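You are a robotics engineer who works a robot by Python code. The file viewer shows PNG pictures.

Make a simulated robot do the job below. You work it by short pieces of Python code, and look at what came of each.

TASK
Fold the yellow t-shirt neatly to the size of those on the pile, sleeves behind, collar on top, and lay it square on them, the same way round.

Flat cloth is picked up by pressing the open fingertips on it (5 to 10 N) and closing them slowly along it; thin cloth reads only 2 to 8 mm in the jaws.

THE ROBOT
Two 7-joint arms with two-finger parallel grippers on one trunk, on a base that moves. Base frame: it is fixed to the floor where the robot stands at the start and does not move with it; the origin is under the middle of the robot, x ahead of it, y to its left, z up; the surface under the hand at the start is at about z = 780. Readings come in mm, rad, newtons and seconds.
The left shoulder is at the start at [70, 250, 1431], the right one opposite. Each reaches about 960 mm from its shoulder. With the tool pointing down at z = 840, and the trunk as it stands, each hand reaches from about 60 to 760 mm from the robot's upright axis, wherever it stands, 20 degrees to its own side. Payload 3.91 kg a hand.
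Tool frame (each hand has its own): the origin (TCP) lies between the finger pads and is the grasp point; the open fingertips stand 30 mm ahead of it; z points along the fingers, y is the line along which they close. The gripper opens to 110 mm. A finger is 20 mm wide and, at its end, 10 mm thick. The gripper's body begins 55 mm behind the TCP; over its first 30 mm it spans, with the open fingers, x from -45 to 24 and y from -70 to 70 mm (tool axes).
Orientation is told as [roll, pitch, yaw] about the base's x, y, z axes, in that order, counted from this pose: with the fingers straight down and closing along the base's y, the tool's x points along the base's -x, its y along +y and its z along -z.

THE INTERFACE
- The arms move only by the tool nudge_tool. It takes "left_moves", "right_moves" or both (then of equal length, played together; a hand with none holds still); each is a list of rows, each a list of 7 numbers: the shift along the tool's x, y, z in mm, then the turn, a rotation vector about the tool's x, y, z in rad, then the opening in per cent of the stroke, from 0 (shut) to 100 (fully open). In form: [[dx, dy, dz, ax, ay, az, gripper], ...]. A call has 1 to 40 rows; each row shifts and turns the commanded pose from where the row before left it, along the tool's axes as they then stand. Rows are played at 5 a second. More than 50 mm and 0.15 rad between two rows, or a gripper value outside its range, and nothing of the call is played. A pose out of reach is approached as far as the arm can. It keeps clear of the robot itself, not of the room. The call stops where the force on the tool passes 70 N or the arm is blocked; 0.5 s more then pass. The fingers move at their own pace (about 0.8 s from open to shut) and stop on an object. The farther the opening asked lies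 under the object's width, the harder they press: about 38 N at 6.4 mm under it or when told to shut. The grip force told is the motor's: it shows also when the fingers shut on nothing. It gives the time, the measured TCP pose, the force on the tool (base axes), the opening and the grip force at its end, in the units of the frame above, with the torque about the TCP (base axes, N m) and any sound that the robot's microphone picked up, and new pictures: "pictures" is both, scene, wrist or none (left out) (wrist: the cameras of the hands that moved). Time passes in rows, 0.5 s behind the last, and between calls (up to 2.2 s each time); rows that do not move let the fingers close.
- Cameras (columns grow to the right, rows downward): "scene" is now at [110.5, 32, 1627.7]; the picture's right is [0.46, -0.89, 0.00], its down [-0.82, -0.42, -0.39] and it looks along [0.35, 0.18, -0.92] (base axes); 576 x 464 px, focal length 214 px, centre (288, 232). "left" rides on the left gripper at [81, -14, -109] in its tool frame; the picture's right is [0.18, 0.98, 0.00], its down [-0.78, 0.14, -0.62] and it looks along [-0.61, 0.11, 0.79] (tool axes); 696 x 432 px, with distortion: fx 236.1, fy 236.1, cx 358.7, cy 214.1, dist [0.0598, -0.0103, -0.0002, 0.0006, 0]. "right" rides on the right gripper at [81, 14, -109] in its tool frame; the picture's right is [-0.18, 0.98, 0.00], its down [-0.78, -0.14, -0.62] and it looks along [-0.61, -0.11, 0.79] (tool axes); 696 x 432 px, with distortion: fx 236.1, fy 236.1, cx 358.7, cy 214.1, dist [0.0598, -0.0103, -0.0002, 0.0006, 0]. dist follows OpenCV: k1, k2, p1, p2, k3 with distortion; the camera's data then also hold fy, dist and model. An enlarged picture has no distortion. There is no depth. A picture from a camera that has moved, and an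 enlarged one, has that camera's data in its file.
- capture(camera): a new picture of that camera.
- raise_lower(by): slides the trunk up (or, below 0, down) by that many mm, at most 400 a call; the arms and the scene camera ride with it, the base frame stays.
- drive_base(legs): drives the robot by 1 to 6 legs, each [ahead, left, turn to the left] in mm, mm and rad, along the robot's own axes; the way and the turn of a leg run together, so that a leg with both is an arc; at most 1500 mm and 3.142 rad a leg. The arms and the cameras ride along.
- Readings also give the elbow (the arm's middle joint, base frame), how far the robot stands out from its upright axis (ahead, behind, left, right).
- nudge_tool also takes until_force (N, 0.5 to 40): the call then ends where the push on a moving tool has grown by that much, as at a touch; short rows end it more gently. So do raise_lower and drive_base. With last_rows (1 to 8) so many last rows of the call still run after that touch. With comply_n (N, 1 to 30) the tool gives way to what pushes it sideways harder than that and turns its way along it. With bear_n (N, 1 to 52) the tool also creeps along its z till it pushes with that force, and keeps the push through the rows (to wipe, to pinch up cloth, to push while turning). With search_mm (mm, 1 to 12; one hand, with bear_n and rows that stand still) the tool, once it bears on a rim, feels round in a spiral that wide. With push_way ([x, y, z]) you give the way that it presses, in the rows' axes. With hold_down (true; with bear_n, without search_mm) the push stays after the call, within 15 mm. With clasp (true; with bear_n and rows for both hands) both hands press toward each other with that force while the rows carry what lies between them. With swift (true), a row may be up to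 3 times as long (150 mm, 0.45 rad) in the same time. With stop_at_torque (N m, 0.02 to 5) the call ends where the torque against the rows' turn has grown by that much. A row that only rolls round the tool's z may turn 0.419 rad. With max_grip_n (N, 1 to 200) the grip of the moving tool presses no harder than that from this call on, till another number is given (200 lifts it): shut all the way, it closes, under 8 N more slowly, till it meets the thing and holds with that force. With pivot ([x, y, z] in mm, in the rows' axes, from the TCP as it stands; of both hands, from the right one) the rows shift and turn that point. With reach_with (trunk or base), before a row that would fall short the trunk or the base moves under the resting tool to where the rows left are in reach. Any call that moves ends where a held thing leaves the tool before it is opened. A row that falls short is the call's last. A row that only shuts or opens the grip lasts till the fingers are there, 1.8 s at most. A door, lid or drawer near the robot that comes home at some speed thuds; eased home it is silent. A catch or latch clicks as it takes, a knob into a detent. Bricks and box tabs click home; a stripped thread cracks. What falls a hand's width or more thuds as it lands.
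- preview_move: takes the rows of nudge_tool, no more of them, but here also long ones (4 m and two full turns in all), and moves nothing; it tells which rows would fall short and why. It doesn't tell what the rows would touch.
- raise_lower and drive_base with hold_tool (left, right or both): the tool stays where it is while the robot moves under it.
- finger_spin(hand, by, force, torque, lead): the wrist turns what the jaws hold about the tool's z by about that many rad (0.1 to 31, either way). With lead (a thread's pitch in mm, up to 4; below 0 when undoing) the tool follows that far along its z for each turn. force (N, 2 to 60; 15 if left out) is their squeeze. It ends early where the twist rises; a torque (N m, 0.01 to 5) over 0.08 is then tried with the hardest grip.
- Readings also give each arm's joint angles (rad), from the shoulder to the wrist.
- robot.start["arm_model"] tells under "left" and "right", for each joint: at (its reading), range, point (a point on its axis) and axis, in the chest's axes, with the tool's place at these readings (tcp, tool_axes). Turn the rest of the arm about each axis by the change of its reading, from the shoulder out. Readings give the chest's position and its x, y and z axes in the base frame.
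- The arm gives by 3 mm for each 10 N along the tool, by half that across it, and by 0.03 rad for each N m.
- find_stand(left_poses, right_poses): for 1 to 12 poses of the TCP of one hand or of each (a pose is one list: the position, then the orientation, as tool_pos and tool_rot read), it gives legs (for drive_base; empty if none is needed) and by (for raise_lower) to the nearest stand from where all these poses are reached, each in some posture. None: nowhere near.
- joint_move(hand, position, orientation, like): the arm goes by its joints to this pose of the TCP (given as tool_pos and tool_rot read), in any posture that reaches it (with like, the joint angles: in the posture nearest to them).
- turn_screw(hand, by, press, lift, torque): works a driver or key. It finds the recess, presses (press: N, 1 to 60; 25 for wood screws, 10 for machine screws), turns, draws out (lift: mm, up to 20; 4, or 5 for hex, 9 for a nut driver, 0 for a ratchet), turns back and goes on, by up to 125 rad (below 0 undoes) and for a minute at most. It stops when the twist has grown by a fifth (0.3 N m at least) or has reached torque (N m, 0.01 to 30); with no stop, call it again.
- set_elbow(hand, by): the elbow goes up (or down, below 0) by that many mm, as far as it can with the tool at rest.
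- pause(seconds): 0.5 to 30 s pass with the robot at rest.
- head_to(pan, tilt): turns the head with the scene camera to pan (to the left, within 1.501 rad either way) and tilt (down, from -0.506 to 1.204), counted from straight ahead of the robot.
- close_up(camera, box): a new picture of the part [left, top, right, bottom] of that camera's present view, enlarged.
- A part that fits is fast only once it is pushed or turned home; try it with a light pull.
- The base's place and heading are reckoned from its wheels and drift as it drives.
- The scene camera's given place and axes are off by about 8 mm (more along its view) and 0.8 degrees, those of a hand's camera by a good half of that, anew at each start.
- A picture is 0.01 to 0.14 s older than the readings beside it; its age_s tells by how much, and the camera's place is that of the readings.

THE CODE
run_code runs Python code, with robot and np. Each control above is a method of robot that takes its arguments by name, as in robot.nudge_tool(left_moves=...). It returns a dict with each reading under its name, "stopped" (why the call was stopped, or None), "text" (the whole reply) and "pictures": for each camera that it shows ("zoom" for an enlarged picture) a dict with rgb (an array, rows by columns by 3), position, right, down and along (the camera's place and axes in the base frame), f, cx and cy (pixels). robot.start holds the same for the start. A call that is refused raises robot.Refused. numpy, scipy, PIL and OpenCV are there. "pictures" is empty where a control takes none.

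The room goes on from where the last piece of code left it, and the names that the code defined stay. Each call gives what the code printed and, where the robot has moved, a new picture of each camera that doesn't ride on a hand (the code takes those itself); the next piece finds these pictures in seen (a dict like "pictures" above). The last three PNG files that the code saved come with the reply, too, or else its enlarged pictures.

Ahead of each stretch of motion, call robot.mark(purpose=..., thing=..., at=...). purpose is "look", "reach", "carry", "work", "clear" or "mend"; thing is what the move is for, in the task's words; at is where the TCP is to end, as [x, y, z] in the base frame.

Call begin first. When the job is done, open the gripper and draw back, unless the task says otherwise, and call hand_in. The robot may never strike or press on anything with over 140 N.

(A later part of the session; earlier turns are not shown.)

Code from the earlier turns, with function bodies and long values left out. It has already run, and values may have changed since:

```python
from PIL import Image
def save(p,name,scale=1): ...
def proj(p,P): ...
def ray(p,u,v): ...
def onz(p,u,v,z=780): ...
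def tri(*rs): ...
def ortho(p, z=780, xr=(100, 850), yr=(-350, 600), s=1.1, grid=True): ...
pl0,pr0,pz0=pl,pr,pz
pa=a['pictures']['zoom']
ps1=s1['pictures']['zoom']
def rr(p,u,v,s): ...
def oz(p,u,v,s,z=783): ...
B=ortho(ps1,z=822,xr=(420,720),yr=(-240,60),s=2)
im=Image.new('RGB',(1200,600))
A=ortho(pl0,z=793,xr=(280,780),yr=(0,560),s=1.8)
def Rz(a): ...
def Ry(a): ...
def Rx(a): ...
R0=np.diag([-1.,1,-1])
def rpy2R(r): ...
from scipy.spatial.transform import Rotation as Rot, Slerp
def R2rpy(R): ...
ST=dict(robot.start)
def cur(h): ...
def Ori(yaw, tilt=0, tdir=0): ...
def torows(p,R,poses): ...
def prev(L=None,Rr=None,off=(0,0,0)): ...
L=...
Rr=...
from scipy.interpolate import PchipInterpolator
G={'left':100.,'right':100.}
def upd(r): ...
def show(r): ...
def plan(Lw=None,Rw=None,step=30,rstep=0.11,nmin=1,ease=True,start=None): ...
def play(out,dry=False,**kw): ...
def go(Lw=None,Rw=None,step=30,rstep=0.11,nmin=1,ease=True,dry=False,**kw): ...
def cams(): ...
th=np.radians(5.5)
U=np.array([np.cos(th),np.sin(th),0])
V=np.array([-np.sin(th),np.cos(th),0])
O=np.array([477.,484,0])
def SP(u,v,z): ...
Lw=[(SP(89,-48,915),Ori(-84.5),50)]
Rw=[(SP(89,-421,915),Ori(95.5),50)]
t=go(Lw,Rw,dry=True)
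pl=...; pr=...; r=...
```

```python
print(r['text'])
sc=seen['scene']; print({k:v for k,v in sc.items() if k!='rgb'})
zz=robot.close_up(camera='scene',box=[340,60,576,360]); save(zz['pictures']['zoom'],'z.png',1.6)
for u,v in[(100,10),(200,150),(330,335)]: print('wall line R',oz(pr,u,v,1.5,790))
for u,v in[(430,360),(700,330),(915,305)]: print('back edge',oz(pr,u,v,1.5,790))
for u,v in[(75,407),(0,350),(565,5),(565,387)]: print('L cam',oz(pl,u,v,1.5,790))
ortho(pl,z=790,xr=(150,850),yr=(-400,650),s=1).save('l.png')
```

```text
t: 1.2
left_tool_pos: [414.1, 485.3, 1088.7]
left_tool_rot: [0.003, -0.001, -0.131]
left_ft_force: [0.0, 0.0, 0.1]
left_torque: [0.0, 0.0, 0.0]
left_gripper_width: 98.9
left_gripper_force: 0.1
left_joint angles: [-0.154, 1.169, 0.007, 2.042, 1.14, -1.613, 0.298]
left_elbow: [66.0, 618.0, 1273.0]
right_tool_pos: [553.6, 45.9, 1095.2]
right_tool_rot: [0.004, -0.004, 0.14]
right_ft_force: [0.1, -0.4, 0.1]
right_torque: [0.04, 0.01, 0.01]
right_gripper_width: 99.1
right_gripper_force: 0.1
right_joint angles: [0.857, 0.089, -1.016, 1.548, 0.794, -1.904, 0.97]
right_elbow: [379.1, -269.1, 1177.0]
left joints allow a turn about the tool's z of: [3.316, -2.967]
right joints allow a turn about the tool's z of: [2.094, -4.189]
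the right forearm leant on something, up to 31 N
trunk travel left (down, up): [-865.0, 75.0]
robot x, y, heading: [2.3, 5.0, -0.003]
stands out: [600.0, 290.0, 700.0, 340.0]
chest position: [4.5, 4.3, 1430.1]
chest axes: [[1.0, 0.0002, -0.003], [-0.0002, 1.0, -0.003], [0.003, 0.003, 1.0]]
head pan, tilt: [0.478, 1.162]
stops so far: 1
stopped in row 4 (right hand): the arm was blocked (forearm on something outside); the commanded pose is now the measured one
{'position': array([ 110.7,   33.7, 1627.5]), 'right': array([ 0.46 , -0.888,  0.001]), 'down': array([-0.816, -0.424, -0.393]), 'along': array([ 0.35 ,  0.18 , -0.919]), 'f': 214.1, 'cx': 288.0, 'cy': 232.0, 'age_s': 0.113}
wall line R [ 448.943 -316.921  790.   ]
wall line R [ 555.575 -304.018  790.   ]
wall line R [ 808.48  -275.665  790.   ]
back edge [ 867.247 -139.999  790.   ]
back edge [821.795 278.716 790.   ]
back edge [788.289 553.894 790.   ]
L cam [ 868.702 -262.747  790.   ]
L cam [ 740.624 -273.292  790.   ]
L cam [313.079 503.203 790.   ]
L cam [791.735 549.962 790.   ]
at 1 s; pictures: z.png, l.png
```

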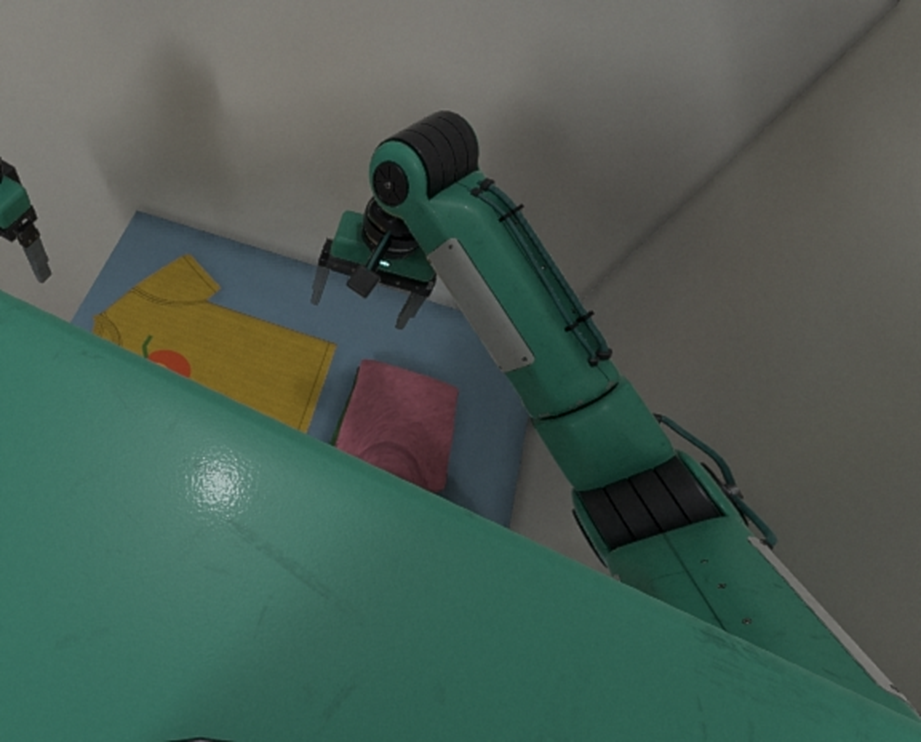

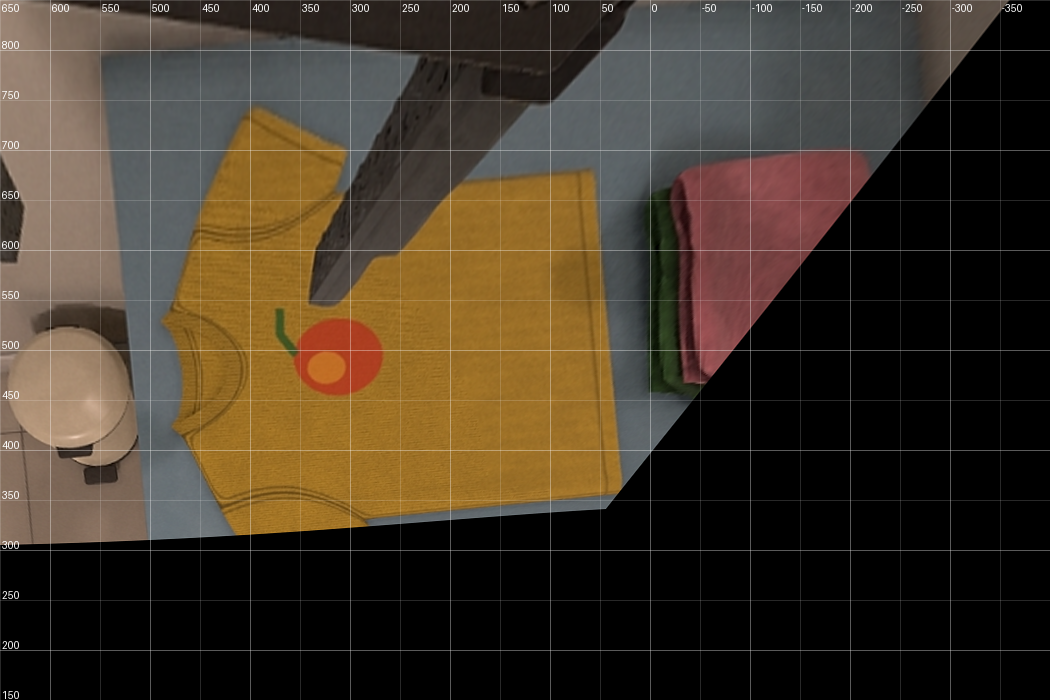

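```python
G['left']=G['right']=90.
LOG=[]
def logst(): LOG.append({k:(list(ST[k]) if isinstance(ST[k],(list,np.ndarray)) else ST[k]) for k in ST if k not in('text','arm_model','pictures')})
logst()
robot.mark(purpose='reach',thing='yellow t-shirt, shoulder on the far fold line',at=[450,490,1040])
r=go([((450,490,1040),Ori(-84.5),50)],None,rstep=0.13,pictures='wrist'); logst()
pl=r['pictures']['left']; save(pl,'l.png',1.5)
ortho(pl,z=790,xr=(0,850),yr=(-400,650),s=1).save('o.png')
print(ST['left_joint angles'],ST['left_elbow'])
```

```text
stopped: None t 5.1
left [ 449.   488.5 1041.2] [  0.1   0.1 -84.6] F [-0.1, 0.5, 0.2] w 56.3 gf 0.0
right [ 553.7   45.6 1095.2] [ 0.1 -0.2  7.9] F [0.0, 0.0, 0.0] w 99.1 gf 0.1
   left joints allow a turn about the tool's z of: [1.92, -4.538]
   the right forearm leant on something, up to 7 N
   trunk travel left (down, up): [-865.0, 75.0]
   robot x, y, heading: [2.2, 4.9, -0.003]
   stops so far: 1
[0.087, 1.192, -0.339, 1.89, 1.127, -1.471, -1.054] [102.1, 619.1, 1278.0]
at 5 s; pictures: scene, l.png, o.png
```

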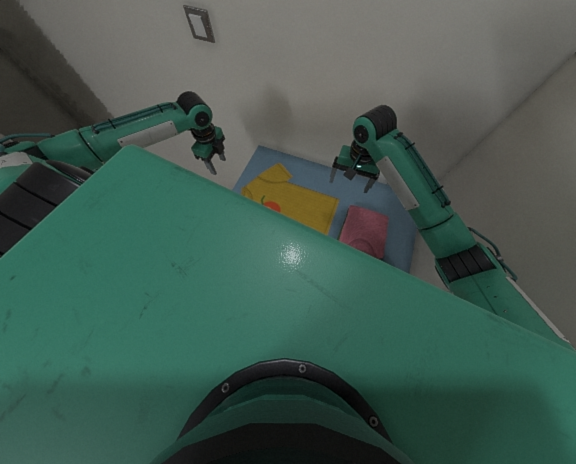

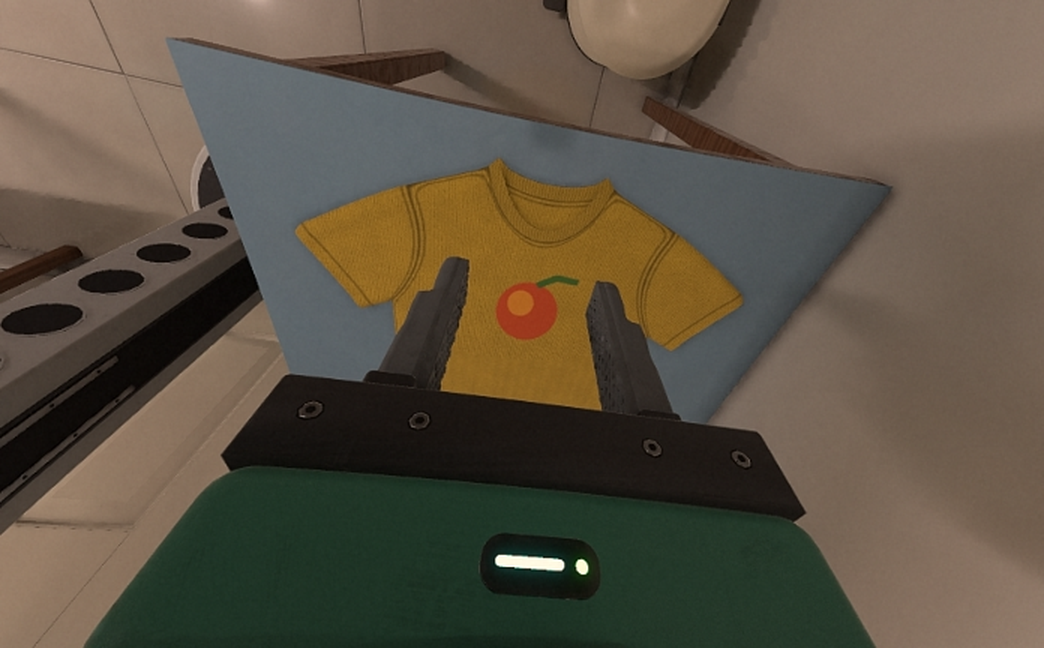

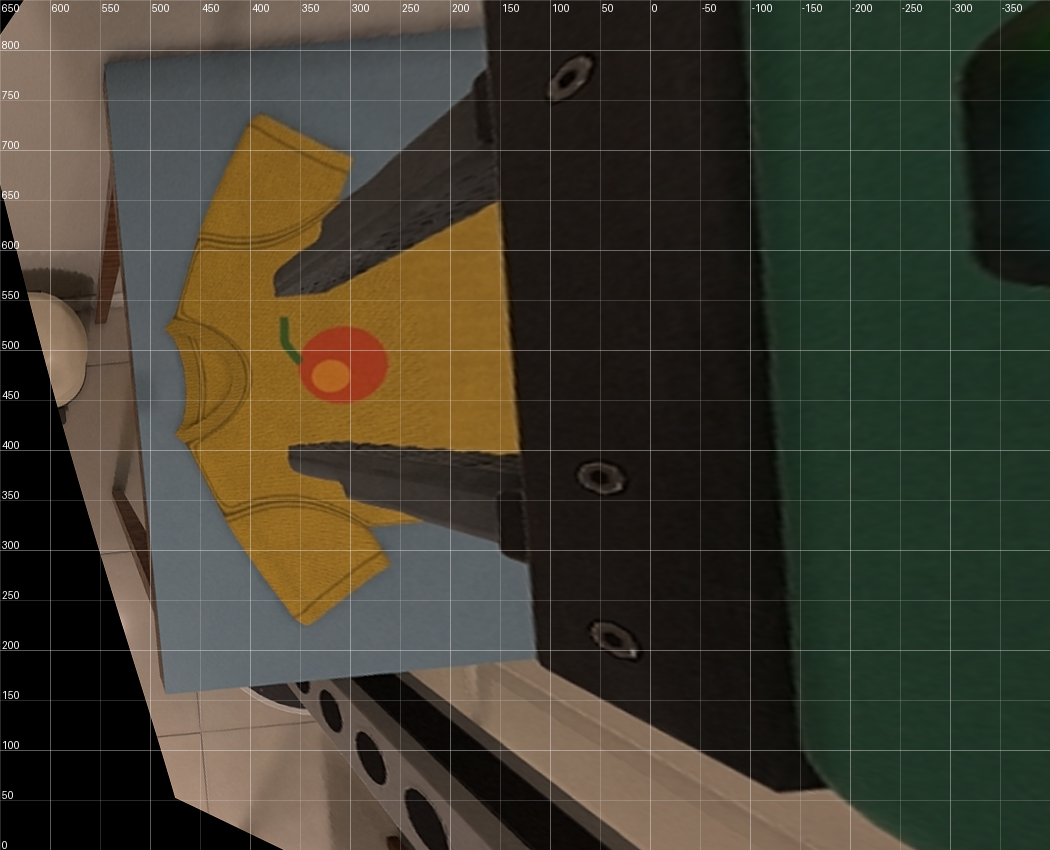

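```python
print('t',ST['t'])
for n,(u,v,z_) in dict(legfoot1=(443,51,0),legfoot2=(446,68,0),backleg=(645,100,0),base1=(192,185,250),base2=(205,148,250),other=(80,252,0),other2=(80,252,400)).items(): print(n,oz(pl,u,v,1.5,z_))
zz=robot.close_up(camera='left',box=[0,0,330,260]); save(zz['pictures']['zoom'],'z.png',1.5)
AM=robot.start['arm_model']
def fk(h,q):
    m=AM[h]; R=np.eye(3); t=np.zeros(3); pts=[]
    for i in range(7):
        p=np.array(m['point'][i]); a=np.array(m['axis'][i]); a=a/np.linalg.norm(a)
        pts.append(R@p+t)
        Ri=Rot.from_rotvec(a*(q[i]-m['at'][i])).as_matrix()
        t=R@(p-Ri@p)+t; R=R@Ri
    return R@np.array(m['tcp'])+t, R@np.array(m['tool_axes']).T, np.array(pts)
def chest(s=None):
    s=s or ST
    return np.array(s['chest position']),np.array(s['chest axes']).T
for s in LOG:
    c,C=chest(s)
    for h in('left','right'):
        p,R,pts_=fk(h,s[h+'_joint angles']); print(h,C@p+c,s[h+'_tool_pos'],np.degrees(R2rpy(C@R)),C@pts_[3]+c,s[h+'_elbow'])
```

```text
t 5.1
legfoot1 [205.743 474.465   0.   ]
legfoot2 [216.425 442.482   0.   ]
backleg [745.387 518.711   0.   ]
base1 [-287.637   67.458  250.   ]
base2 [-236.15   166.714  250.   ]
other [-895.063 -424.274    0.   ]
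other2 [-435.325  -79.513  400.   ]
left [ 410.99   483.098 1090.573] [414.1, 485.3, 1088.7] [ 0.269 -0.235 -7.477] [  65.998  619.573 1272.289] [66.0, 618.0, 1273.0]
right [ 550.178   44.036 1096.768] [553.6, 45.9, 1095.2] [ 0.235 -0.271  8.018] [ 379.564 -267.236 1176.808] [379.1, -269.1, 1177.0]
left [ 445.589  486.894 1043.051] [449.0, 488.5, 1041.2] [  0.229   0.294 -84.666] [ 102.491  620.176 1278.033] [102.1, 619.1, 1278.0]
right [ 550.474   43.434 1096.722] [553.7, 45.6, 1095.2] [ 0.187 -0.356  7.854] [ 379.485 -267.66  1176.716] [379.1, -269.1, 1177.0]
at 5 s; pictures: z.png
```

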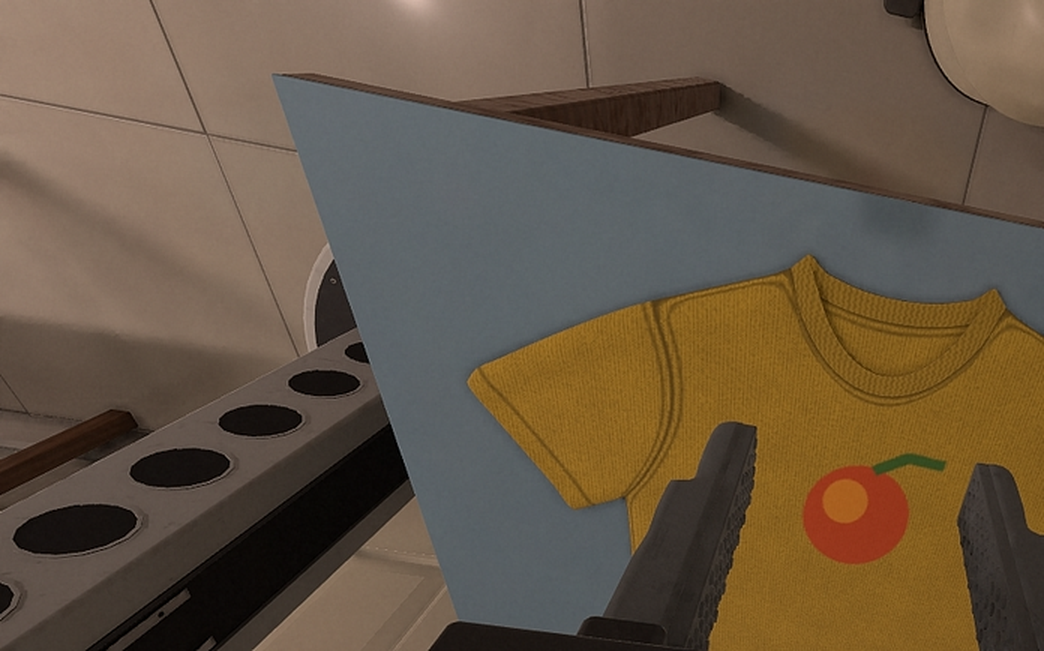

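```python
def jac(h,q):
    m=AM[h]; R=np.eye(3); t=np.zeros(3); P=[];A=[]
    for i in range(7):
        p=np.array(m['point'][i]); a=np.array(m['axis'][i]); a=a/np.linalg.norm(a)
        P.append(R@p+t); A.append(R@a)
        Ri=Rot.from_rotvec(a*(q[i]-m['at'][i])).as_matrix()
        t=R@(p-Ri@p)+t; R=R@Ri
    tcp=R@np.array(m['tcp'])+t; T=R@np.array(m['tool_axes']).T
    J=np.array([np.r_[np.cross(a,tcp-p)/1000,a] for p,a in zip(P,A)]).T
    return tcp,T,np.array(P),J
LIM=np.array(AM['left']['range'])
def track(h,q,p1,R1,n=20):
    q=np.array(q,float); p0,R0_,_,_=jac(h,q); sl=Slerp([0,1],Rot.from_matrix([R0_,R1]))
    for s in np.linspace(0,1,n+1)[1:]:
        for it in range(3):
            p,R,P,J=jac(h,q); e=np.r_[(p0+(p1-p0)*s-p)/1000,Rot.from_matrix(sl(s).as_matrix()@R.T).as_rotvec()]
            q=q+J.T@np.linalg.solve(J@J.T+1e-5*np.eye(6),e)
    return q
qa=robot.start['left_joint angles']; qb=LOG[0]['left_joint angles']; qc=LOG[1]['left_joint angles']
for h,a,b in[('left',qa,qb),('left',qb,qc),('right',robot.start['right_joint angles'],LOG[0]['right_joint angles'])]:
    p,R,P,_=jac(h,b); q=track(h,a,p,R); print(h,'true',np.array(b),P[3],'\n  minnorm',q,jac(h,q)[2][3],'\n  from',np.array(a),jac(h,a)[2][3])
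print(robot.preview_move(right_moves=torows(*cur('right'),[(SP(89,-421,915),Ori(95.5),50)])))
```

```text
left true [-0.154  1.169  0.007  2.042  1.14  -1.613  0.298] [  62.089  615.728 -155.778] 
  minnorm [-0.154  1.162  0.012  2.042  1.136 -1.62   0.295] [  61.747  614.692 -158.182] 
  from [-0.25   1.168  0.133  2.082  1.159 -1.646  0.408] [  47.313  616.553 -152.763]
left true [ 0.087  1.192 -0.339  1.89   1.127 -1.471 -1.054] [  98.456  616.697 -150.035] 
  minnorm [ 0.081  1.185 -0.327  1.89   1.122 -1.478 -1.057] [  97.757  615.715 -152.561] 
  from [-0.154  1.169  0.007  2.042  1.14  -1.613  0.298] [  62.089  615.728 -155.778]
right true [ 0.857  0.089 -1.016  1.548  0.794 -1.904  0.97 ] [ 375.769 -270.852 -252.978] 
  minnorm [ 0.8    0.05  -0.936  1.548  0.703 -1.955  0.912] [ 361.947 -256.216 -269.607] 
  from [ 0.792  0.042 -0.894  1.583  0.684 -2.007  1.044] [ 360.347 -253.414 -271.374]
{'stopped': None, 'text': 'every row is in reach', 'every row is in reach': '', 'pictures': {}}
at 5 s; pictures: scene
```

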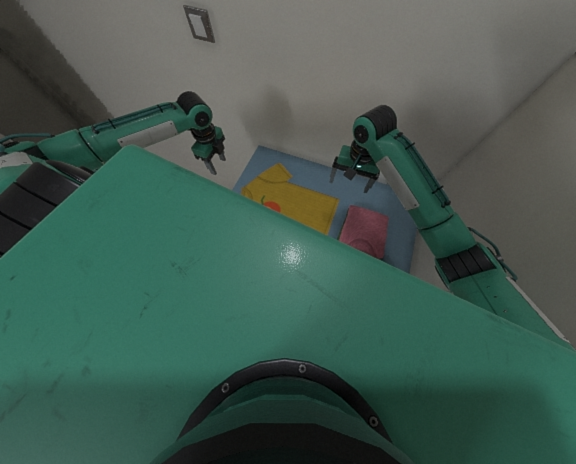

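```python
def chestT(bx,by,hd,dz=0): return np.array([bx+2,by,1430+dz]),Rz(np.radians(hd))
def wallclear(e): return e[1]+269-0.11*(e[0]-379)
def ikstep(h,q,pc,Rc,margin):
    for it in range(6):
        p,R,P,J=jac(h,q); e=np.r_[(pc-p)/1000,Rot.from_matrix(Rc@R.T).as_rotvec()]
        Jp=J.T@np.linalg.inv(J@J.T+1e-4*np.eye(6))
        g=np.maximum(0,LIM[:,0]+margin-q)-np.maximum(0,q-(LIM[:,1]-margin))
        q=np.clip(q+Jp@e+(np.eye(7)-Jp@J)@g*0.5,LIM[:,0],LIM[:,1])
    p,R,P,J=jac(h,q)
    return q,P,np.linalg.norm(p-pc)
def segd(a,b,c,d):
    s=np.linspace(0,1,15)[:,None]
    return np.min(np.linalg.norm((a+(b-a)*s)[:,None]-(c+(d-c)*s)[None],axis=-1))
def sim(seq,q0=None,s0=None,margin=0.4,verbose=True):
    """seq: list of (name,(bx,by,hd,dz),(pL,RL),(pR,RR))"""
    q={h:np.array(ST[h+'_joint angles']) for h in('left','right')} if q0 is None else dict(q0)
    prev_=s0
    for name,b,Lp,Rp in seq:
        n=12; wc=1e9; err={'left':0,'right':0}; dm=1e9
        for s in np.linspace(0,1,n+1)[1:]:
            bb=np.array(prev_[0])+(np.array(b)-np.array(prev_[0]))*s; c,C=chestT(*bb); PP={}
            for h,a_,b_ in(('left',prev_[1],Lp),('right',prev_[2],Rp)):
                p=np.array(a_[0])+(np.array(b_[0])-np.array(a_[0]))*s; R=Slerp([0,1],Rot.from_matrix([a_[1],b_[1]]))(s).as_matrix()
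                q[h],P,e=ikstep(h,q[h],C.T@(p-c),C.T@R,margin); err[h]=max(err[h],e); PP[h]=np.vstack([P@C.T+c,p])
            wc=min(wc,wallclear(PP['right'][3]))
            a,b2=PP['left'],PP['right']
            dm=min(dm,segd(a[3],a[5],b2[3],b2[5]),segd(a[5],a[7],b2[3],b2[5]),segd(a[3],a[5],b2[5],b2[7]))
        prev_=(b,Lp,Rp)
        if verbose: print(f"{name:9s} wall {wc:5.0f} arms {dm:4.0f} err {err['left']:3.0f} {err['right']:3.0f} eR {PP['right'][3].round(0)} eL {PP['left'][3].round(0)}\n      qL {q['left'].round(2)} qR {q['right'].round(2)}")
    return q,prev_
b0=(2,165,0,0)
pR,RR=cur('right'); s0=((2,5,0,0),cur('left'),(pR,RR))
seq=[('drive',b0,cur('left'),(pR+[0,160,0],RR)),
('above',b0,(SP(89,-48,915),Ori(-84.5)),(SP(89,-421,915),Ori(95.5))),
('pinch',b0,(SP(89,-48,820),Ori(-84.5)),(SP(89,-421,820),Ori(95.5))),
('lift',b0,((720,430,1185),Ori(-90)),((720,60,1185),Ori(90))),
('mid',b0,((480,440,980),Ori(-90,20,0)),((480,68,980),Ori(90,20,0))),
('lay',b0,((365,445,825),Ori(-90,45,0)),((365,72,825),Ori(90,45,0))),
('up',b0,((450,445,930),Ori(-90,0,0)),((450,72,930),Ori(90,0,0))),
('pinch2',b0,((690,380,820),Ori(-90)),((610,72,820),Ori(90))),
('lay2',b0,((400,380,830),Ori(-90,45,0)),((470,72,830),Ori(90,45,0))),
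]
for m in(0.25,0.5):
    print('margin',m); qq,ss=sim(seq,s0=s0,margin=m)
```

```text
margin 0.25
drive     wall     6 arms  302 err   0   0 eR [ 411. -132. 1226.] eL [ 161.  717. 1188.]
      qL [ 0.29  0.89 -0.55  2.05  0.92 -1.72 -0.76] qR [ 1.01  0.16 -1.23  1.53  1.   -1.76  1.08]
above     wall    63 arms  307 err   0   0 eR [ 391. -205. 1221.] eL [ 244.  617. 1134.]
      qL [ 0.48  0.57 -0.72  1.47  0.73 -1.53 -0.95] qR [ 0.99  0.35 -1.51  1.25  1.08 -1.28 -0.7 ]
pinch     wall    66 arms  373 err   0   0 eR [ 376. -161. 1183.] eL [ 243.  585. 1114.]
      qL [ 0.46  0.48 -0.76  1.22  0.68 -1.33 -1.03] qR [ 0.89  0.23 -1.54  0.97  1.06 -1.11 -0.82]
lift      wall    61 arms  370 err   0   0 eR [ 449. -192. 1355.] eL [ 398.  590. 1286.]
      qL [ 1.11  0.5  -0.86  1.23  1.02 -1.84 -1.06] qR [ 1.36  0.31 -1.34  1.15  1.32 -1.64 -0.77]
mid       wall   -18 arms  370 err   0   0 eR [ 349. -290. 1226.] eL [ 182.  724. 1207.]
      qL [ 0.42  0.93 -0.97  2.03  0.57 -1.27 -0.59] qR [ 0.94  0.58 -1.62  1.95  0.58 -1.38 -0.08]
lay       wall   -17 arms  372 err   0   0 eR [ 259. -260. 1122.] eL [  47.  701. 1155.]
      qL [-0.13  0.85 -0.97  1.84 -0.56 -0.81 -0.01] qR [ 0.56  0.49 -1.88  1.76 -0.36 -1.36  0.37]
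up        wall    -4 arms  373 err   0   0 eR [ 352. -273. 1215.] eL [ 202.  709. 1197.]
      qL [ 0.47  0.88 -1.03  1.86  0.86 -1.4  -0.71] qR [ 0.92  0.53 -1.62  1.78  0.93 -1.34 -0.23]
pinch2    wall     4 arms  318 err   0   0 eR [ 381. -159. 1188.] eL [ 371.  473. 1174.]
      qL [ 0.84  0.2  -1.05  0.57  0.9  -1.14 -1.24] qR [ 0.91  0.23 -1.57  0.95  1.09 -1.09 -0.73]
lay2      wall    27 arms  308 err   0   0 eR [ 288. -252. 1137.] eL [  90.  666. 1122.]
      qL [ 0.03  0.73 -1.08  1.81 -0.49 -0.93 -0.08] qR [ 0.65  0.47 -1.76  1.62 -0.23 -1.19  0.25]
margin 0.5
drive     wall   -13 arms  302 err   0   0 eR [ 448. -149. 1313.] eL [ 185.  748. 1246.]
      qL [ 0.49  1.03 -0.84  2.05  1.03 -1.56 -0.65] qR [ 1.27  0.2  -1.56  1.53  1.28 -1.51  1.2 ]
above     wall    64 arms  307 err   0   0 eR [ 419. -201. 1270.] eL [ 271.  650. 1179.]
      qL [ 0.64  0.68 -1.    1.47  0.9  -1.4  -0.83] qR [ 1.15  0.34 -1.79  1.25  1.28 -1.12 -0.64]
pinch     wall    67 arms  373 err   0   0 eR [ 403. -156. 1218.] eL [ 271.  613. 1149.]
      qL [ 0.59  0.57 -1.04  1.22  0.85 -1.22 -0.92] qR [ 1.01  0.22 -1.81  0.97  1.27 -0.99 -0.76]
lift      wall    58 arms  370 err   0   0 eR [ 454. -197. 1405.] eL [ 404.  623. 1366.]
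      qL [ 1.36  0.6  -1.35  1.23  1.38 -1.6  -0.97] qR [ 1.51  0.33 -1.62  1.15  1.54 -1.49 -0.75]
mid       wall   -11 arms  370 err   0   0 eR [ 395. -277. 1293.] eL [ 249.  743. 1293.]
      qL [ 0.91  1.02 -1.58  2.03  0.63 -1.1  -0.31] qR [ 1.19  0.54 -1.91  1.95  0.67 -1.25  0.11]
lay       wall    -8 arms  372 err   0   0 eR [ 305. -241. 1144.] eL [ 162.  723. 1195.]
      qL [ 0.37  0.93 -1.63  1.84 -0.56 -1.    0.37] qR [ 0.71  0.44 -2.07  1.76 -0.27 -1.41  0.51]
up        wall     2 arms  373 err   0   0 eR [ 386. -265. 1260.] eL [ 272.  725. 1285.]
      qL [ 0.95  0.95 -1.66  1.86  1.01 -1.14 -0.51] qR [ 1.09  0.51 -1.84  1.78  1.02 -1.21 -0.14]
pinch2    wall     8 arms  318 err   0   0 eR [ 400. -155. 1213.] eL [ 395.  484. 1208.]
      qL [ 0.97  0.23 -1.55  0.57  1.33 -1.02 -1.17] qR [ 1.    0.22 -1.77  0.95  1.25 -1.01 -0.68]
lay2      wall    35 arms  308 err   0   0 eR [ 331. -238. 1166.] eL [ 207.  683. 1170.]
      qL [ 0.49  0.79 -1.7   1.81 -0.43 -1.09  0.3 ] qR [ 0.8   0.43 -1.97  1.62 -0.16 -1.22  0.41]
at 5 s; pictures: none, as the robot has not moved
```

```python
def mkseq(b0,x1,t1=30):
    return [('drive',b0,cur('left'),(np.array([540,130,1060]),Ori(20,15,0))),
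('above',b0,(SP(89,-48,915),Ori(-84.5)),(SP(89,-421,915),Ori(95.5))),
('pinch',b0,(SP(89,-48,820),Ori(-84.5)),(SP(89,-421,820),Ori(95.5))),
('lift',b0,((x1+345,440,1185),Ori(-90,t1,0)),((x1+345,70,1185),Ori(90,t1,0))),
('mid',b0,((x1+115,445,980),Ori(-90,t1,0)),((x1+115,72,980),Ori(90,t1,0))),
('lay',b0,((x1,445,825),Ori(-90,45,0)),((x1,72,825),Ori(90,45,0))),
('up',b0,((x1+80,445,900),Ori(-90,20,0)),((x1+80,72,900),Ori(90,20,0))),
('pinch2',b0,((x1+325,380,820),Ori(-90)),((x1+240,72,820),Ori(90))),
('lay2',b0,((x1+35,380,830),Ori(-90,45,0)),((x1+110,72,830),Ori(90,45,0)))]
import io,contextlib,re
def summ(seq,m=0.35,**k):
    f=io.StringIO()
    with contextlib.redirect_stdout(f): sim(seq,margin=m,**k)
    return ' | '.join('%s %s/%s,%s'%x for x in re.findall(r'(\w+)\s+wall\s+(-?\d+) arms\s+\d+ err\s+(\d+)\s+(\d+)',f.getvalue()))
for b in[(2,165,0,0),(2,165,-15,0),(2,165,0,60),(-45,215,0,0),(-45,215,0,-60),(-45,215,10,0),(-90,280,0,-80),(-90,280,0,0)]:
    for x1 in(370,330):
        print(b,x1,summ(mkseq(b,x1),s0=s0))
```

```text
(2, 165, 0, 0) 370 drive -13/0,0 | above 30/0,0 | pinch 64/0,0 | lift 15/0,0 | mid -16/0,0 | lay -12/0,0 | up 1/0,0 | pinch2 5/0,0 | lay2 34/0,0
(2, 165, 0, 0) 330 drive -13/0,0 | above 30/0,0 | pinch 64/0,0 | lift -1/0,0 | mid -21/0,0 | lay -13/0,0 | up -2/0,0 | pinch2 0/0,0 | lay2 29/0,0
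(2, 165, -15, 0) 370 drive -8/0,0 | above 63/0,0 | pinch 119/0,0 | lift 57/0,0 | mid 1/0,0 | lay 2/0,0 | up 16/0,0 | pinch2 23/0,0 | lay2 48/0,0
(2, 165, -15, 0) 330 drive -8/0,0 | above 63/0,0 | pinch 119/0,0 | lift 34/0,0 | mid -6/0,0 | lay -5/0,0 | up 8/0,0 | pinch2 13/0,0 | lay2 40/0,0
(2, 165, 0, 60) 370 drive -11/0,0 | above 43/0,0 | pinch 92/0,0 | lift 21/0,0 | mid -4/0,0 | lay 2/0,0 | up 19/0,0 | pinch2 24/18,0 | lay2 61/0,0
(2, 165, 0, 60) 330 drive -11/0,0 | above 43/0,0 | pinch 92/0,0 | lift 4/0,0 | mid -12/0,0 | lay -2/0,0 | up 14/0,0 | pinch2 18/0,0 | lay2 54/0,0
(-45, 215, 0, 0) 370 drive -9/0,0 | above 64/0,0 | pinch 114/0,0 | lift 59/0,0 | mid 8/0,0 | lay 9/0,0 | up 24/0,0 | pinch2 30/1338,0 | lay2 56/1423,0
(-45, 215, 0, 0) 330 drive -9/0,0 | above 64/0,0 | pinch 114/0,0 | lift 38/0,0 | mid 1/0,0 | lay 2/0,0 | up 16/0,0 | pinch2 21/0,0 | lay2 48/0,0
(-45, 215, 0, -60) 370 drive -10/0,0 | above 54/0,0 | pinch 91/0,0 | lift 56/0,0 | mid -3/0,0 | lay -3/0,0 | up 8/0,0 | pinch2 14/0,0 | lay2 33/0,0
(-45, 215, 0, -60) 330 drive -10/0,0 | above 54/0,0 | pinch 91/0,0 | lift 36/0,0 | mid -9/0,0 | lay -9/0,0 | up 2/0,0 | pinch2 6/0,0 | lay2 26/0,0
(-45, 215, 10, 0) 370 drive -12/0,0 | above 46/0,0 | pinch 86/0,0 | lift 38/0,0 | mid -0/0,0 | lay 2/0,0 | up 17/0,0 | pinch2 21/1629,0 | lay2 49/1346,0
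(-45, 215, 10, 0) 330 drive -12/0,0 | above 46/0,0 | pinch 86/0,0 | lift 21/0,0 | mid -7/0,0 | lay -3/0,0 | up 11/0,0 | pinch2 15/37,0 | lay2 43/1,0
(-90, 280, 0, -80) 370 drive -6/0,0 | above 96/0,0 | pinch 147/0,0 | lift 115/0,0 | mid 31/0,0 | lay 29/0,0 | up 37/0,0 | pinch2 49/258,0 | lay2 64/5,0
(-90, 280, 0, -80) 330 drive -6/0,0 | above 96/0,0 | pinch 147/0,0 | lift 91/0,0 | mid 21/0,0 | lay 21/0,0 | up 29/0,0 | pinch2 38/1,0 | lay2 54/0,0
(-90, 280, 0, 0) 370 drive -4/0,0 | above 109/0,0 | pinch 182/0,0 | lift 119/0,0 | mid 47/0,0 | lay 47/0,0 | up 61/0,0 | pinch2 72/1591,0 | lay2 97/1380,0
(-90, 280, 0, 0) 330 drive -4/0,0 | above 109/0,0 | pinch 182/0,0 | lift 93/0,0 | mid 37/0,0 | lay 37/0,0 | up 52/0,0 | pinch2 59/130,0 | lay2 85/17,0
at 5 s; pictures: none, as the robot has not moved
```

```python
def elbow_shift(h,q,dz):
    q=np.array(q,float); p,R,P,J=jac(h,q); z0=P[3][2]
    for i in range(400):
        _,_,P,J=jac(h,q)
        if abs(P[3][2]-z0)>=abs(dz): break
        n=np.linalg.svd(J)[2][-1]
        if (jac(h,q+n*1e-3)[2][3][2]-P[3][2])*dz<0: n=-n
        q2,_,e=ikstep(h,q+n*0.02,p,R,0)
        if e>1: break
        q=q2
    return q
for b in[(2,165,0,0),(-30,190,-8,0)]:
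  for dz in(-60,-100,-130):
    sq=mkseq(b,365,35)
    q1,s1_=sim(sq[:2],s0=s0,margin=.35,verbose=False)
    q1['right']=elbow_shift('right',q1['right'],dz)
    print(b,dz,q1['right'].round(2),jac('right',q1['right'])[2][3].round(0),'\n   ',summ(sq[2:],q0=q1,s0=s1_))
```

```text
(2, 165, 0, 0) -60 [ 0.85  0.32 -1.27  1.25  0.91 -1.4  -0.78] [ 360. -362. -249.] 
    pinch 77/0,0 | lift 27/0,0 | mid -9/0,0 | lay -9/0,0 | up 2/0,0 | pinch2 6/0,0 | lay2 30/0,0
(2, 165, 0, 0) -100 [ 0.71  0.27 -1.02  1.25  0.72 -1.51 -0.89] [ 330. -341. -288.] 
    pinch 101/0,0 | lift 59/0,0 | mid 14/0,0 | lay 13/0,0 | up 21/0,0 | pinch2 28/0,0 | lay2 48/0,0
(2, 165, 0, 0) -130 [ 0.6   0.18 -0.79  1.25  0.53 -1.6  -1.01] [ 303. -310. -318.] 
    pinch 134/0,0 | lift 102/0,0 | mid 53/0,0 | lay 48/0,0 | up 54/0,0 | pinch2 66/0,0 | lay2 81/0,0
(-30, 190, -8, 0) -60 [ 0.86  0.1  -1.15  0.97  0.82 -1.41 -1.03] [ 376. -272. -253.] 
    pinch 148/0,0 | lift 87/0,0 | mid 32/0,0 | lay 32/0,0 | up 42/0,0 | pinch2 51/0,0 | lay2 73/0,0
(-30, 190, -8, 0) -100 [ 0.71 -0.01 -0.78  0.97  0.47 -1.53 -1.18] [ 339. -235. -292.] 
    pinch 193/0,0 | lift 142/0,0 | mid 94/0,0 | lay 91/0,0 | up 96/0,0 | pinch2 109/0,0 | lay2 123/0,0
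(-30, 190, -8, 0) -130 [ 0.59 -0.21 -0.3   0.97 -0.   -1.59 -1.44] [ 299. -161. -313.] 
    pinch 229/0,0 | lift 160/0,0 | mid 117/0,0 | lay 113/0,0 | up 117/0,0 | pinch2 131/0,0 | lay2 141/0,0
at 5 s; pictures: none, as the robot has not moved
```

```python
robot.mark(purpose='mend',thing='right arm clear of the wall, stand in front of the yellow t-shirt',at=[538,163,1095])
r=upd(robot.drive_base(legs=[[-26,175,-0.105]],hold_tool='left')); show(r); logst()
print(ST['left_joint angles'],ST['left_elbow'],ST['right_joint angles'],ST['right_elbow'],wallclear(ST['right_elbow']))
pl,pr=cams(); sc=robot.close_up(camera='scene',box=[220,130,430,290])['pictures']['zoom']
ortho(pl,z=790,xr=(150,850),yr=(-350,600),s=1).save('l.png'); ortho(pr,z=790,xr=(150,850),yr=(-350,600),s=1).save('r.png')
```

```text
stopped: None t 9.4
left [ 448.4  486.4 1041. ] [  0.    0.  -84.7] F [0.0, -0.2, 0.2] w 56.3 gf 0.1
right [ 537.4  161.2 1095.2] [ 0.1 -0.1  1.8] F [-0.1, -0.3, 0.3] w 99.1 gf 0.0
   the right forearm leant on something, up to 5 N
   trunk travel left (down, up): [-865.0, 75.0]
   robot x, y, heading: [-16.0, 175.4, -0.11]
   stops so far: 1
[0.19, 0.984, -0.466, 2.093, 0.956, -1.669, -0.686] [173.0, 737.1, 1208.0] [0.859, 0.086, -1.016, 1.546, 0.792, -1.906, 0.972] [331.1, -131.0, 1176.9] 143.269
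at 9 s; pictures: scene, l.png, r.png
```

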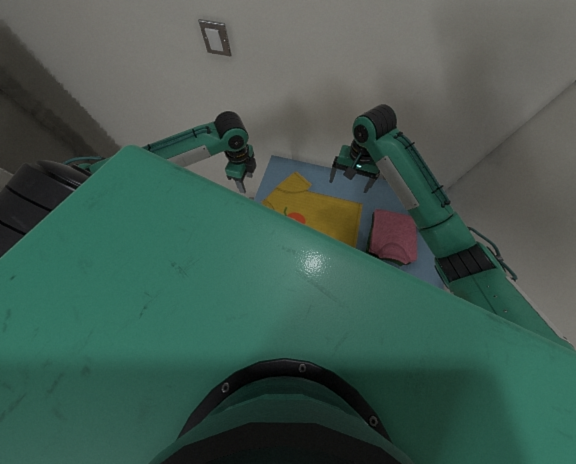

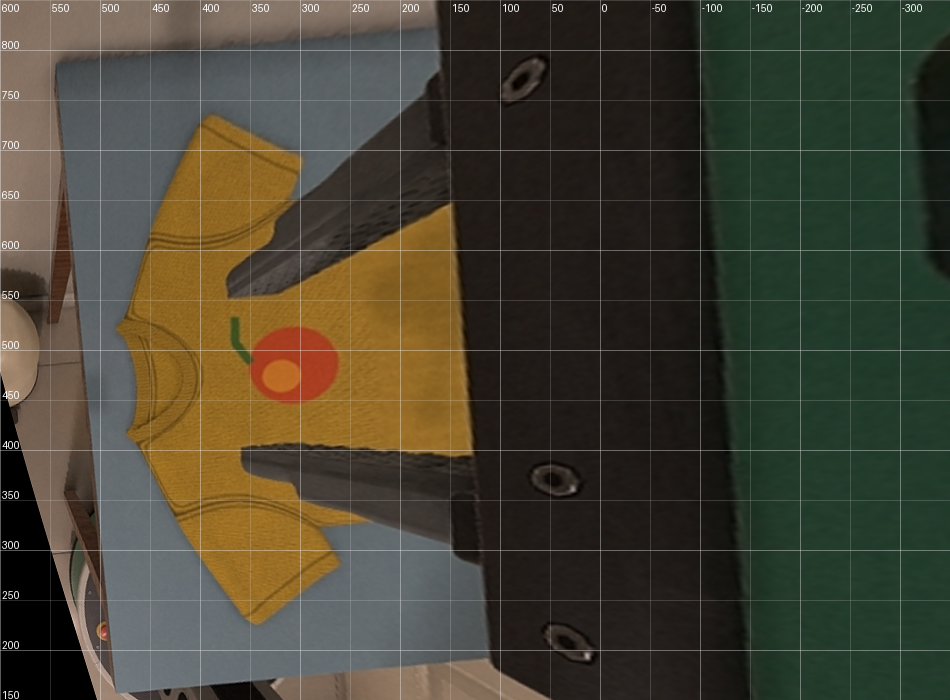

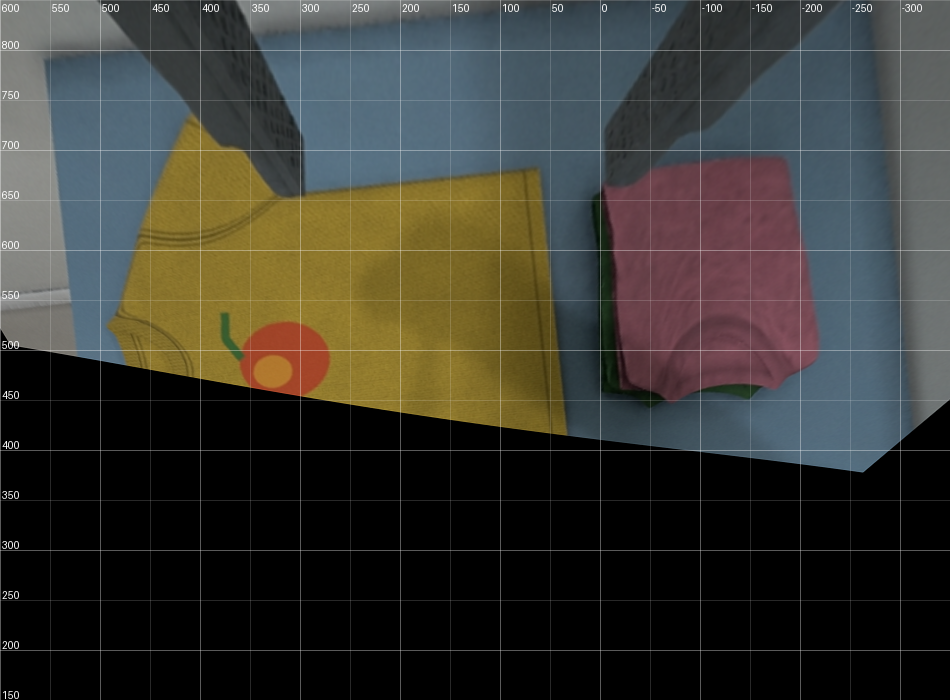

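```python
def basenow():
    x,y,h=ST['robot x, y, heading']; return (x,y,np.degrees(h),ST['chest position'][2]-1430)
def simnow(seq,**k): return sim(seq,s0=(basenow(),cur('left'),cur('right')),margin=k.pop('margin',.35),**k)
O=np.array([473.,482,0])
Lw=[(SP(89,-48,905),Ori(-84.5),50)]; Rw=[(SP(89,-421,905),Ori(95.5),50)]
q1,s1_=simnow([('above',basenow(),Lw[0][:2],Rw[0][:2])])
t=go(Lw,Rw,rstep=0.13,dry=True)
if 'every row' in t:
    robot.mark(purpose='reach',thing='yellow t-shirt, far fold line at shoulder and hem',at=list(SP(89,-421,820)))
    r=go(Lw,Rw,rstep=0.13,pictures='wrist'); logst()
    print(ST['right_joint angles'],ST['right_elbow'],wallclear(ST['right_elbow']))
    pl,pr=r['pictures']['left'],r['pictures']['right']; save(pr,'rr.png',1.5)
    ortho(pl,z=790,xr=(350,750),yr=(250,550),s=2).save('l.png'); ortho(pr,z=790,xr=(330,730),yr=(-50,250),s=2).save('r.png')
```

```text
above     wall    91 arms  340 err   0   0 eR [ 348. -172. 1212.] eL [ 249.  629. 1139.]
      qL [ 0.41  0.65 -0.66  1.49  0.76 -1.49 -0.91] qR [ 0.98  0.18 -1.49  1.05  1.07 -1.28 -0.85]
15 rows: every row is in reach
stopped: None t 13.5
left [566.3 443.5 905.4] [  0.   -0.1 -84.6] F [0.0, 0.0, 0.1] w 56.3 gf 0.1
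right [601.   71.2 905.9] [ 0.1 -0.2 95.3] F [0.1, -0.4, 0.1] w 54.6 gf 0.1
   left joints allow a turn about the tool's z of: [2.269, -4.538]
   right joints allow a turn about the tool's z of: [4.363, -2.094]
   trunk travel left (down, up): [-865.0, 75.0]
   robot x, y, heading: [-16.0, 175.4, -0.11]
   stops so far: 1
[0.951, 0.202, -1.419, 1.096, 1.016, -1.311, -0.853] [340.0, -176.1, 1201.9] 97.19000000000001
at 14 s; pictures: scene, rr.png, l.png, r.png
```

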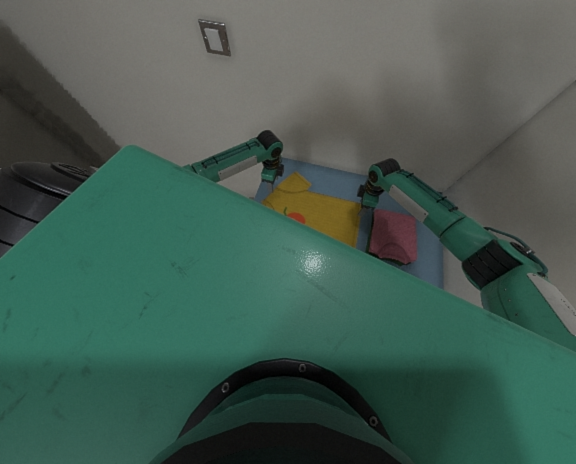

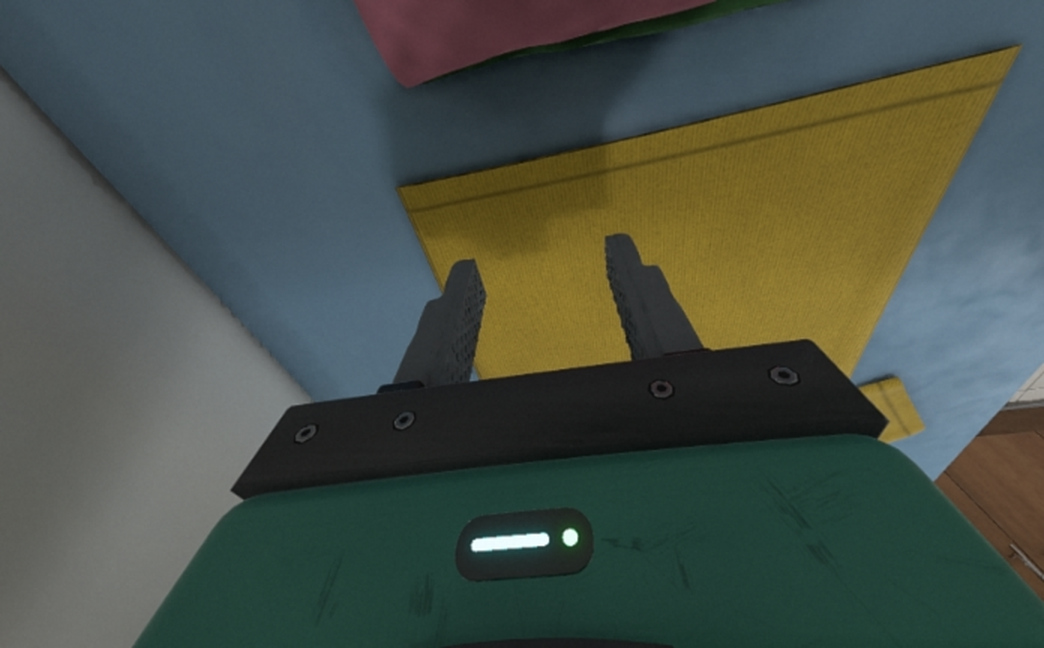

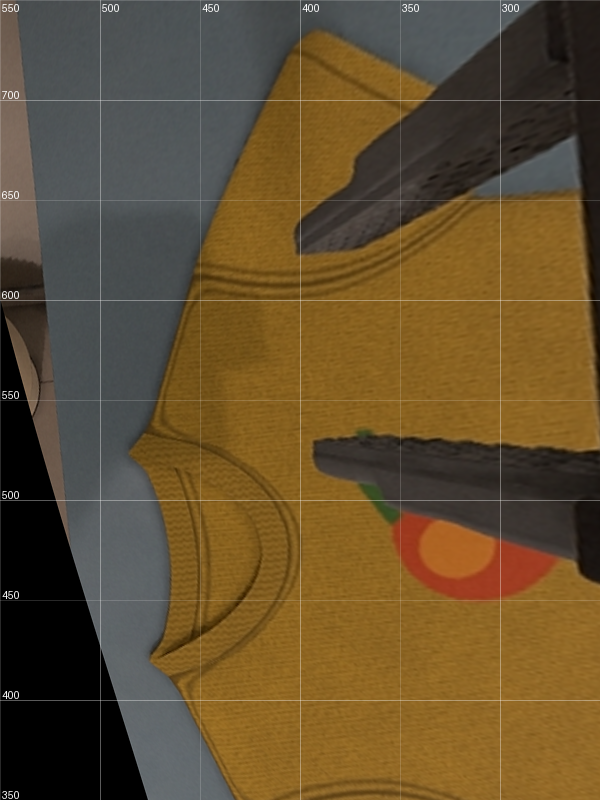

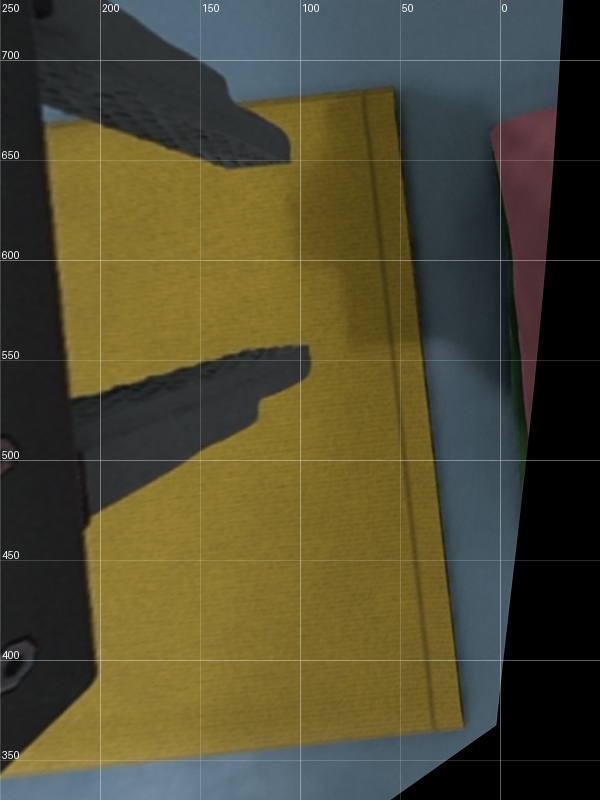

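```python
CAMFIX={'left':np.array([6.,1,0]),'right':np.array([-6.,-3,0])}
def fix(p,h):
    p=dict(p); p['position']=np.array(p['position'])+cur(h)[1]@CAMFIX[h]; return p
def cams():
    return fix(robot.capture(camera='left')['pictures']['left'],'left'),fix(robot.capture(camera='right')['pictures']['right'],'right')
def zoom(h,box):
    p=robot.close_up(camera=h,box=box)['pictures']['zoom']
    return fix(p,h) if h!='scene' else p
bn=basenow()
for dz in(-50,-70,-90,-110):
    q1={h:np.array(ST[h+'_joint angles']) for h in('left','right')}
    q1['right']=elbow_shift('right',q1['right'],dz)
    print(dz,q1['right'].round(2),summ(mkseq(bn,365,35)[2:],q0=q1,s0=(bn,cur('left'),cur('right'))))
```

```text
-50 [ 0.77  0.14 -1.06  1.1   0.72 -1.47 -0.99] pinch 134/0,0 | lift 84/0,0 | mid 33/0,0 | lay 32/0,0 | up 40/0,0 | pinch2 50/0,0 | lay2 69/0,0
-70 [ 0.7   0.09 -0.91  1.1   0.59 -1.52 -1.06] pinch 153/0,0 | lift 111/0,0 | mid 61/0,0 | lay 58/0,0 | up 64/0,0 | pinch2 76/0,0 | lay2 93/0,0
-90 [ 0.61  0.01 -0.7   1.1   0.39 -1.58 -1.17] pinch 186/0,0 | lift 153/0,0 | mid 111/0,0 | lay 104/0,0 | up 108/0,0 | pinch2 123/0,0 | lay2 134/0,0
-110 [ 0.51 -0.19 -0.31  1.1  -0.   -1.63 -1.41] pinch 216/0,0 | lift 168/0,0 | mid 129/0,0 | lay 122/0,0 | up 124/0,0 | pinch2 140/0,0 | lay2 147/0,0
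at 14 s; pictures: none, as the robot has not moved
```

```python
robot.mark(purpose='reach',thing='yellow t-shirt, far fold line at shoulder and hem',at=[615,71,820])
r=upd(robot.set_elbow(hand='right',by=-85)); print(r['stopped'],ST['right_elbow'],ST['right_joint angles'])
PL=np.array([566.6,448.3,0]); PR=np.array([615.3,71.4,0]); Z=np.array([0,0,1.])
r=go([(PL+Z*838,Ori(-84),50)],[(PR+Z*838,Ori(96),50)],step=25)
r=go([(PL+Z*805,Ori(-84),50)],[(PR+Z*805,Ori(96),50)],step=3,ease=False,until_force=3,pictures='wrist')
pl,pr=r['pictures']['left'],r['pictures']['right']; save(pl,'l.png',1.5); save(pr,'r.png',1.5)
```

```text
None [275.0, -112.9, 1120.0] [0.648, 0.049, -0.784, 1.094, 0.475, -1.559, -1.124]
stopped: None t 16.8
left [567.  447.8 837.6] [  0.3  -0.1 -84.1] F [-0.3, -0.1, 0.1] w 56.3 gf 0.0
right [615.7  70.7 838.5] [-0.3  0.3 95.9] F [0.1, -0.2, -0.3] w 54.6 gf 0.2
   left joints allow a turn about the tool's z of: [2.269, -4.712]
   right joints allow a turn about the tool's z of: [2.967, -1.92]
   trunk travel left (down, up): [-865.0, 75.0]
   robot x, y, heading: [-16.1, 175.4, -0.11]
   stops so far: 1
stopped: stopped in row 10 (right hand): the force on the tool changed by as much as was asked; the commanded pose now lies on the row's line, as far along as the tool got t 19.4
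left [567.7 448.3 815.7] [  0.    0.3 -84.1] F [-0.3, 0.0, 0.5] w 53.4 gf 0.5
right [617.4  70.9 816.3] [-0.2 -0.1 95.9] F [0.1, -0.2, 1.3] w 54.6 gf 0.1
   left joints allow a turn about the tool's z of: [2.269, -4.712]
   right joints allow a turn about the tool's z of: [3.491, -1.92]
   trunk travel left (down, up): [-865.0, 75.0]
   robot x, y, heading: [-16.1, 175.4, -0.11]
   stops so far: 1
   stopped in row 10 (right hand): the force on the tool changed by as much as was asked; the commanded pose now lies on the row's line, as far along as the tool got
at 19 s; pictures: scene, l.png, r.png
```

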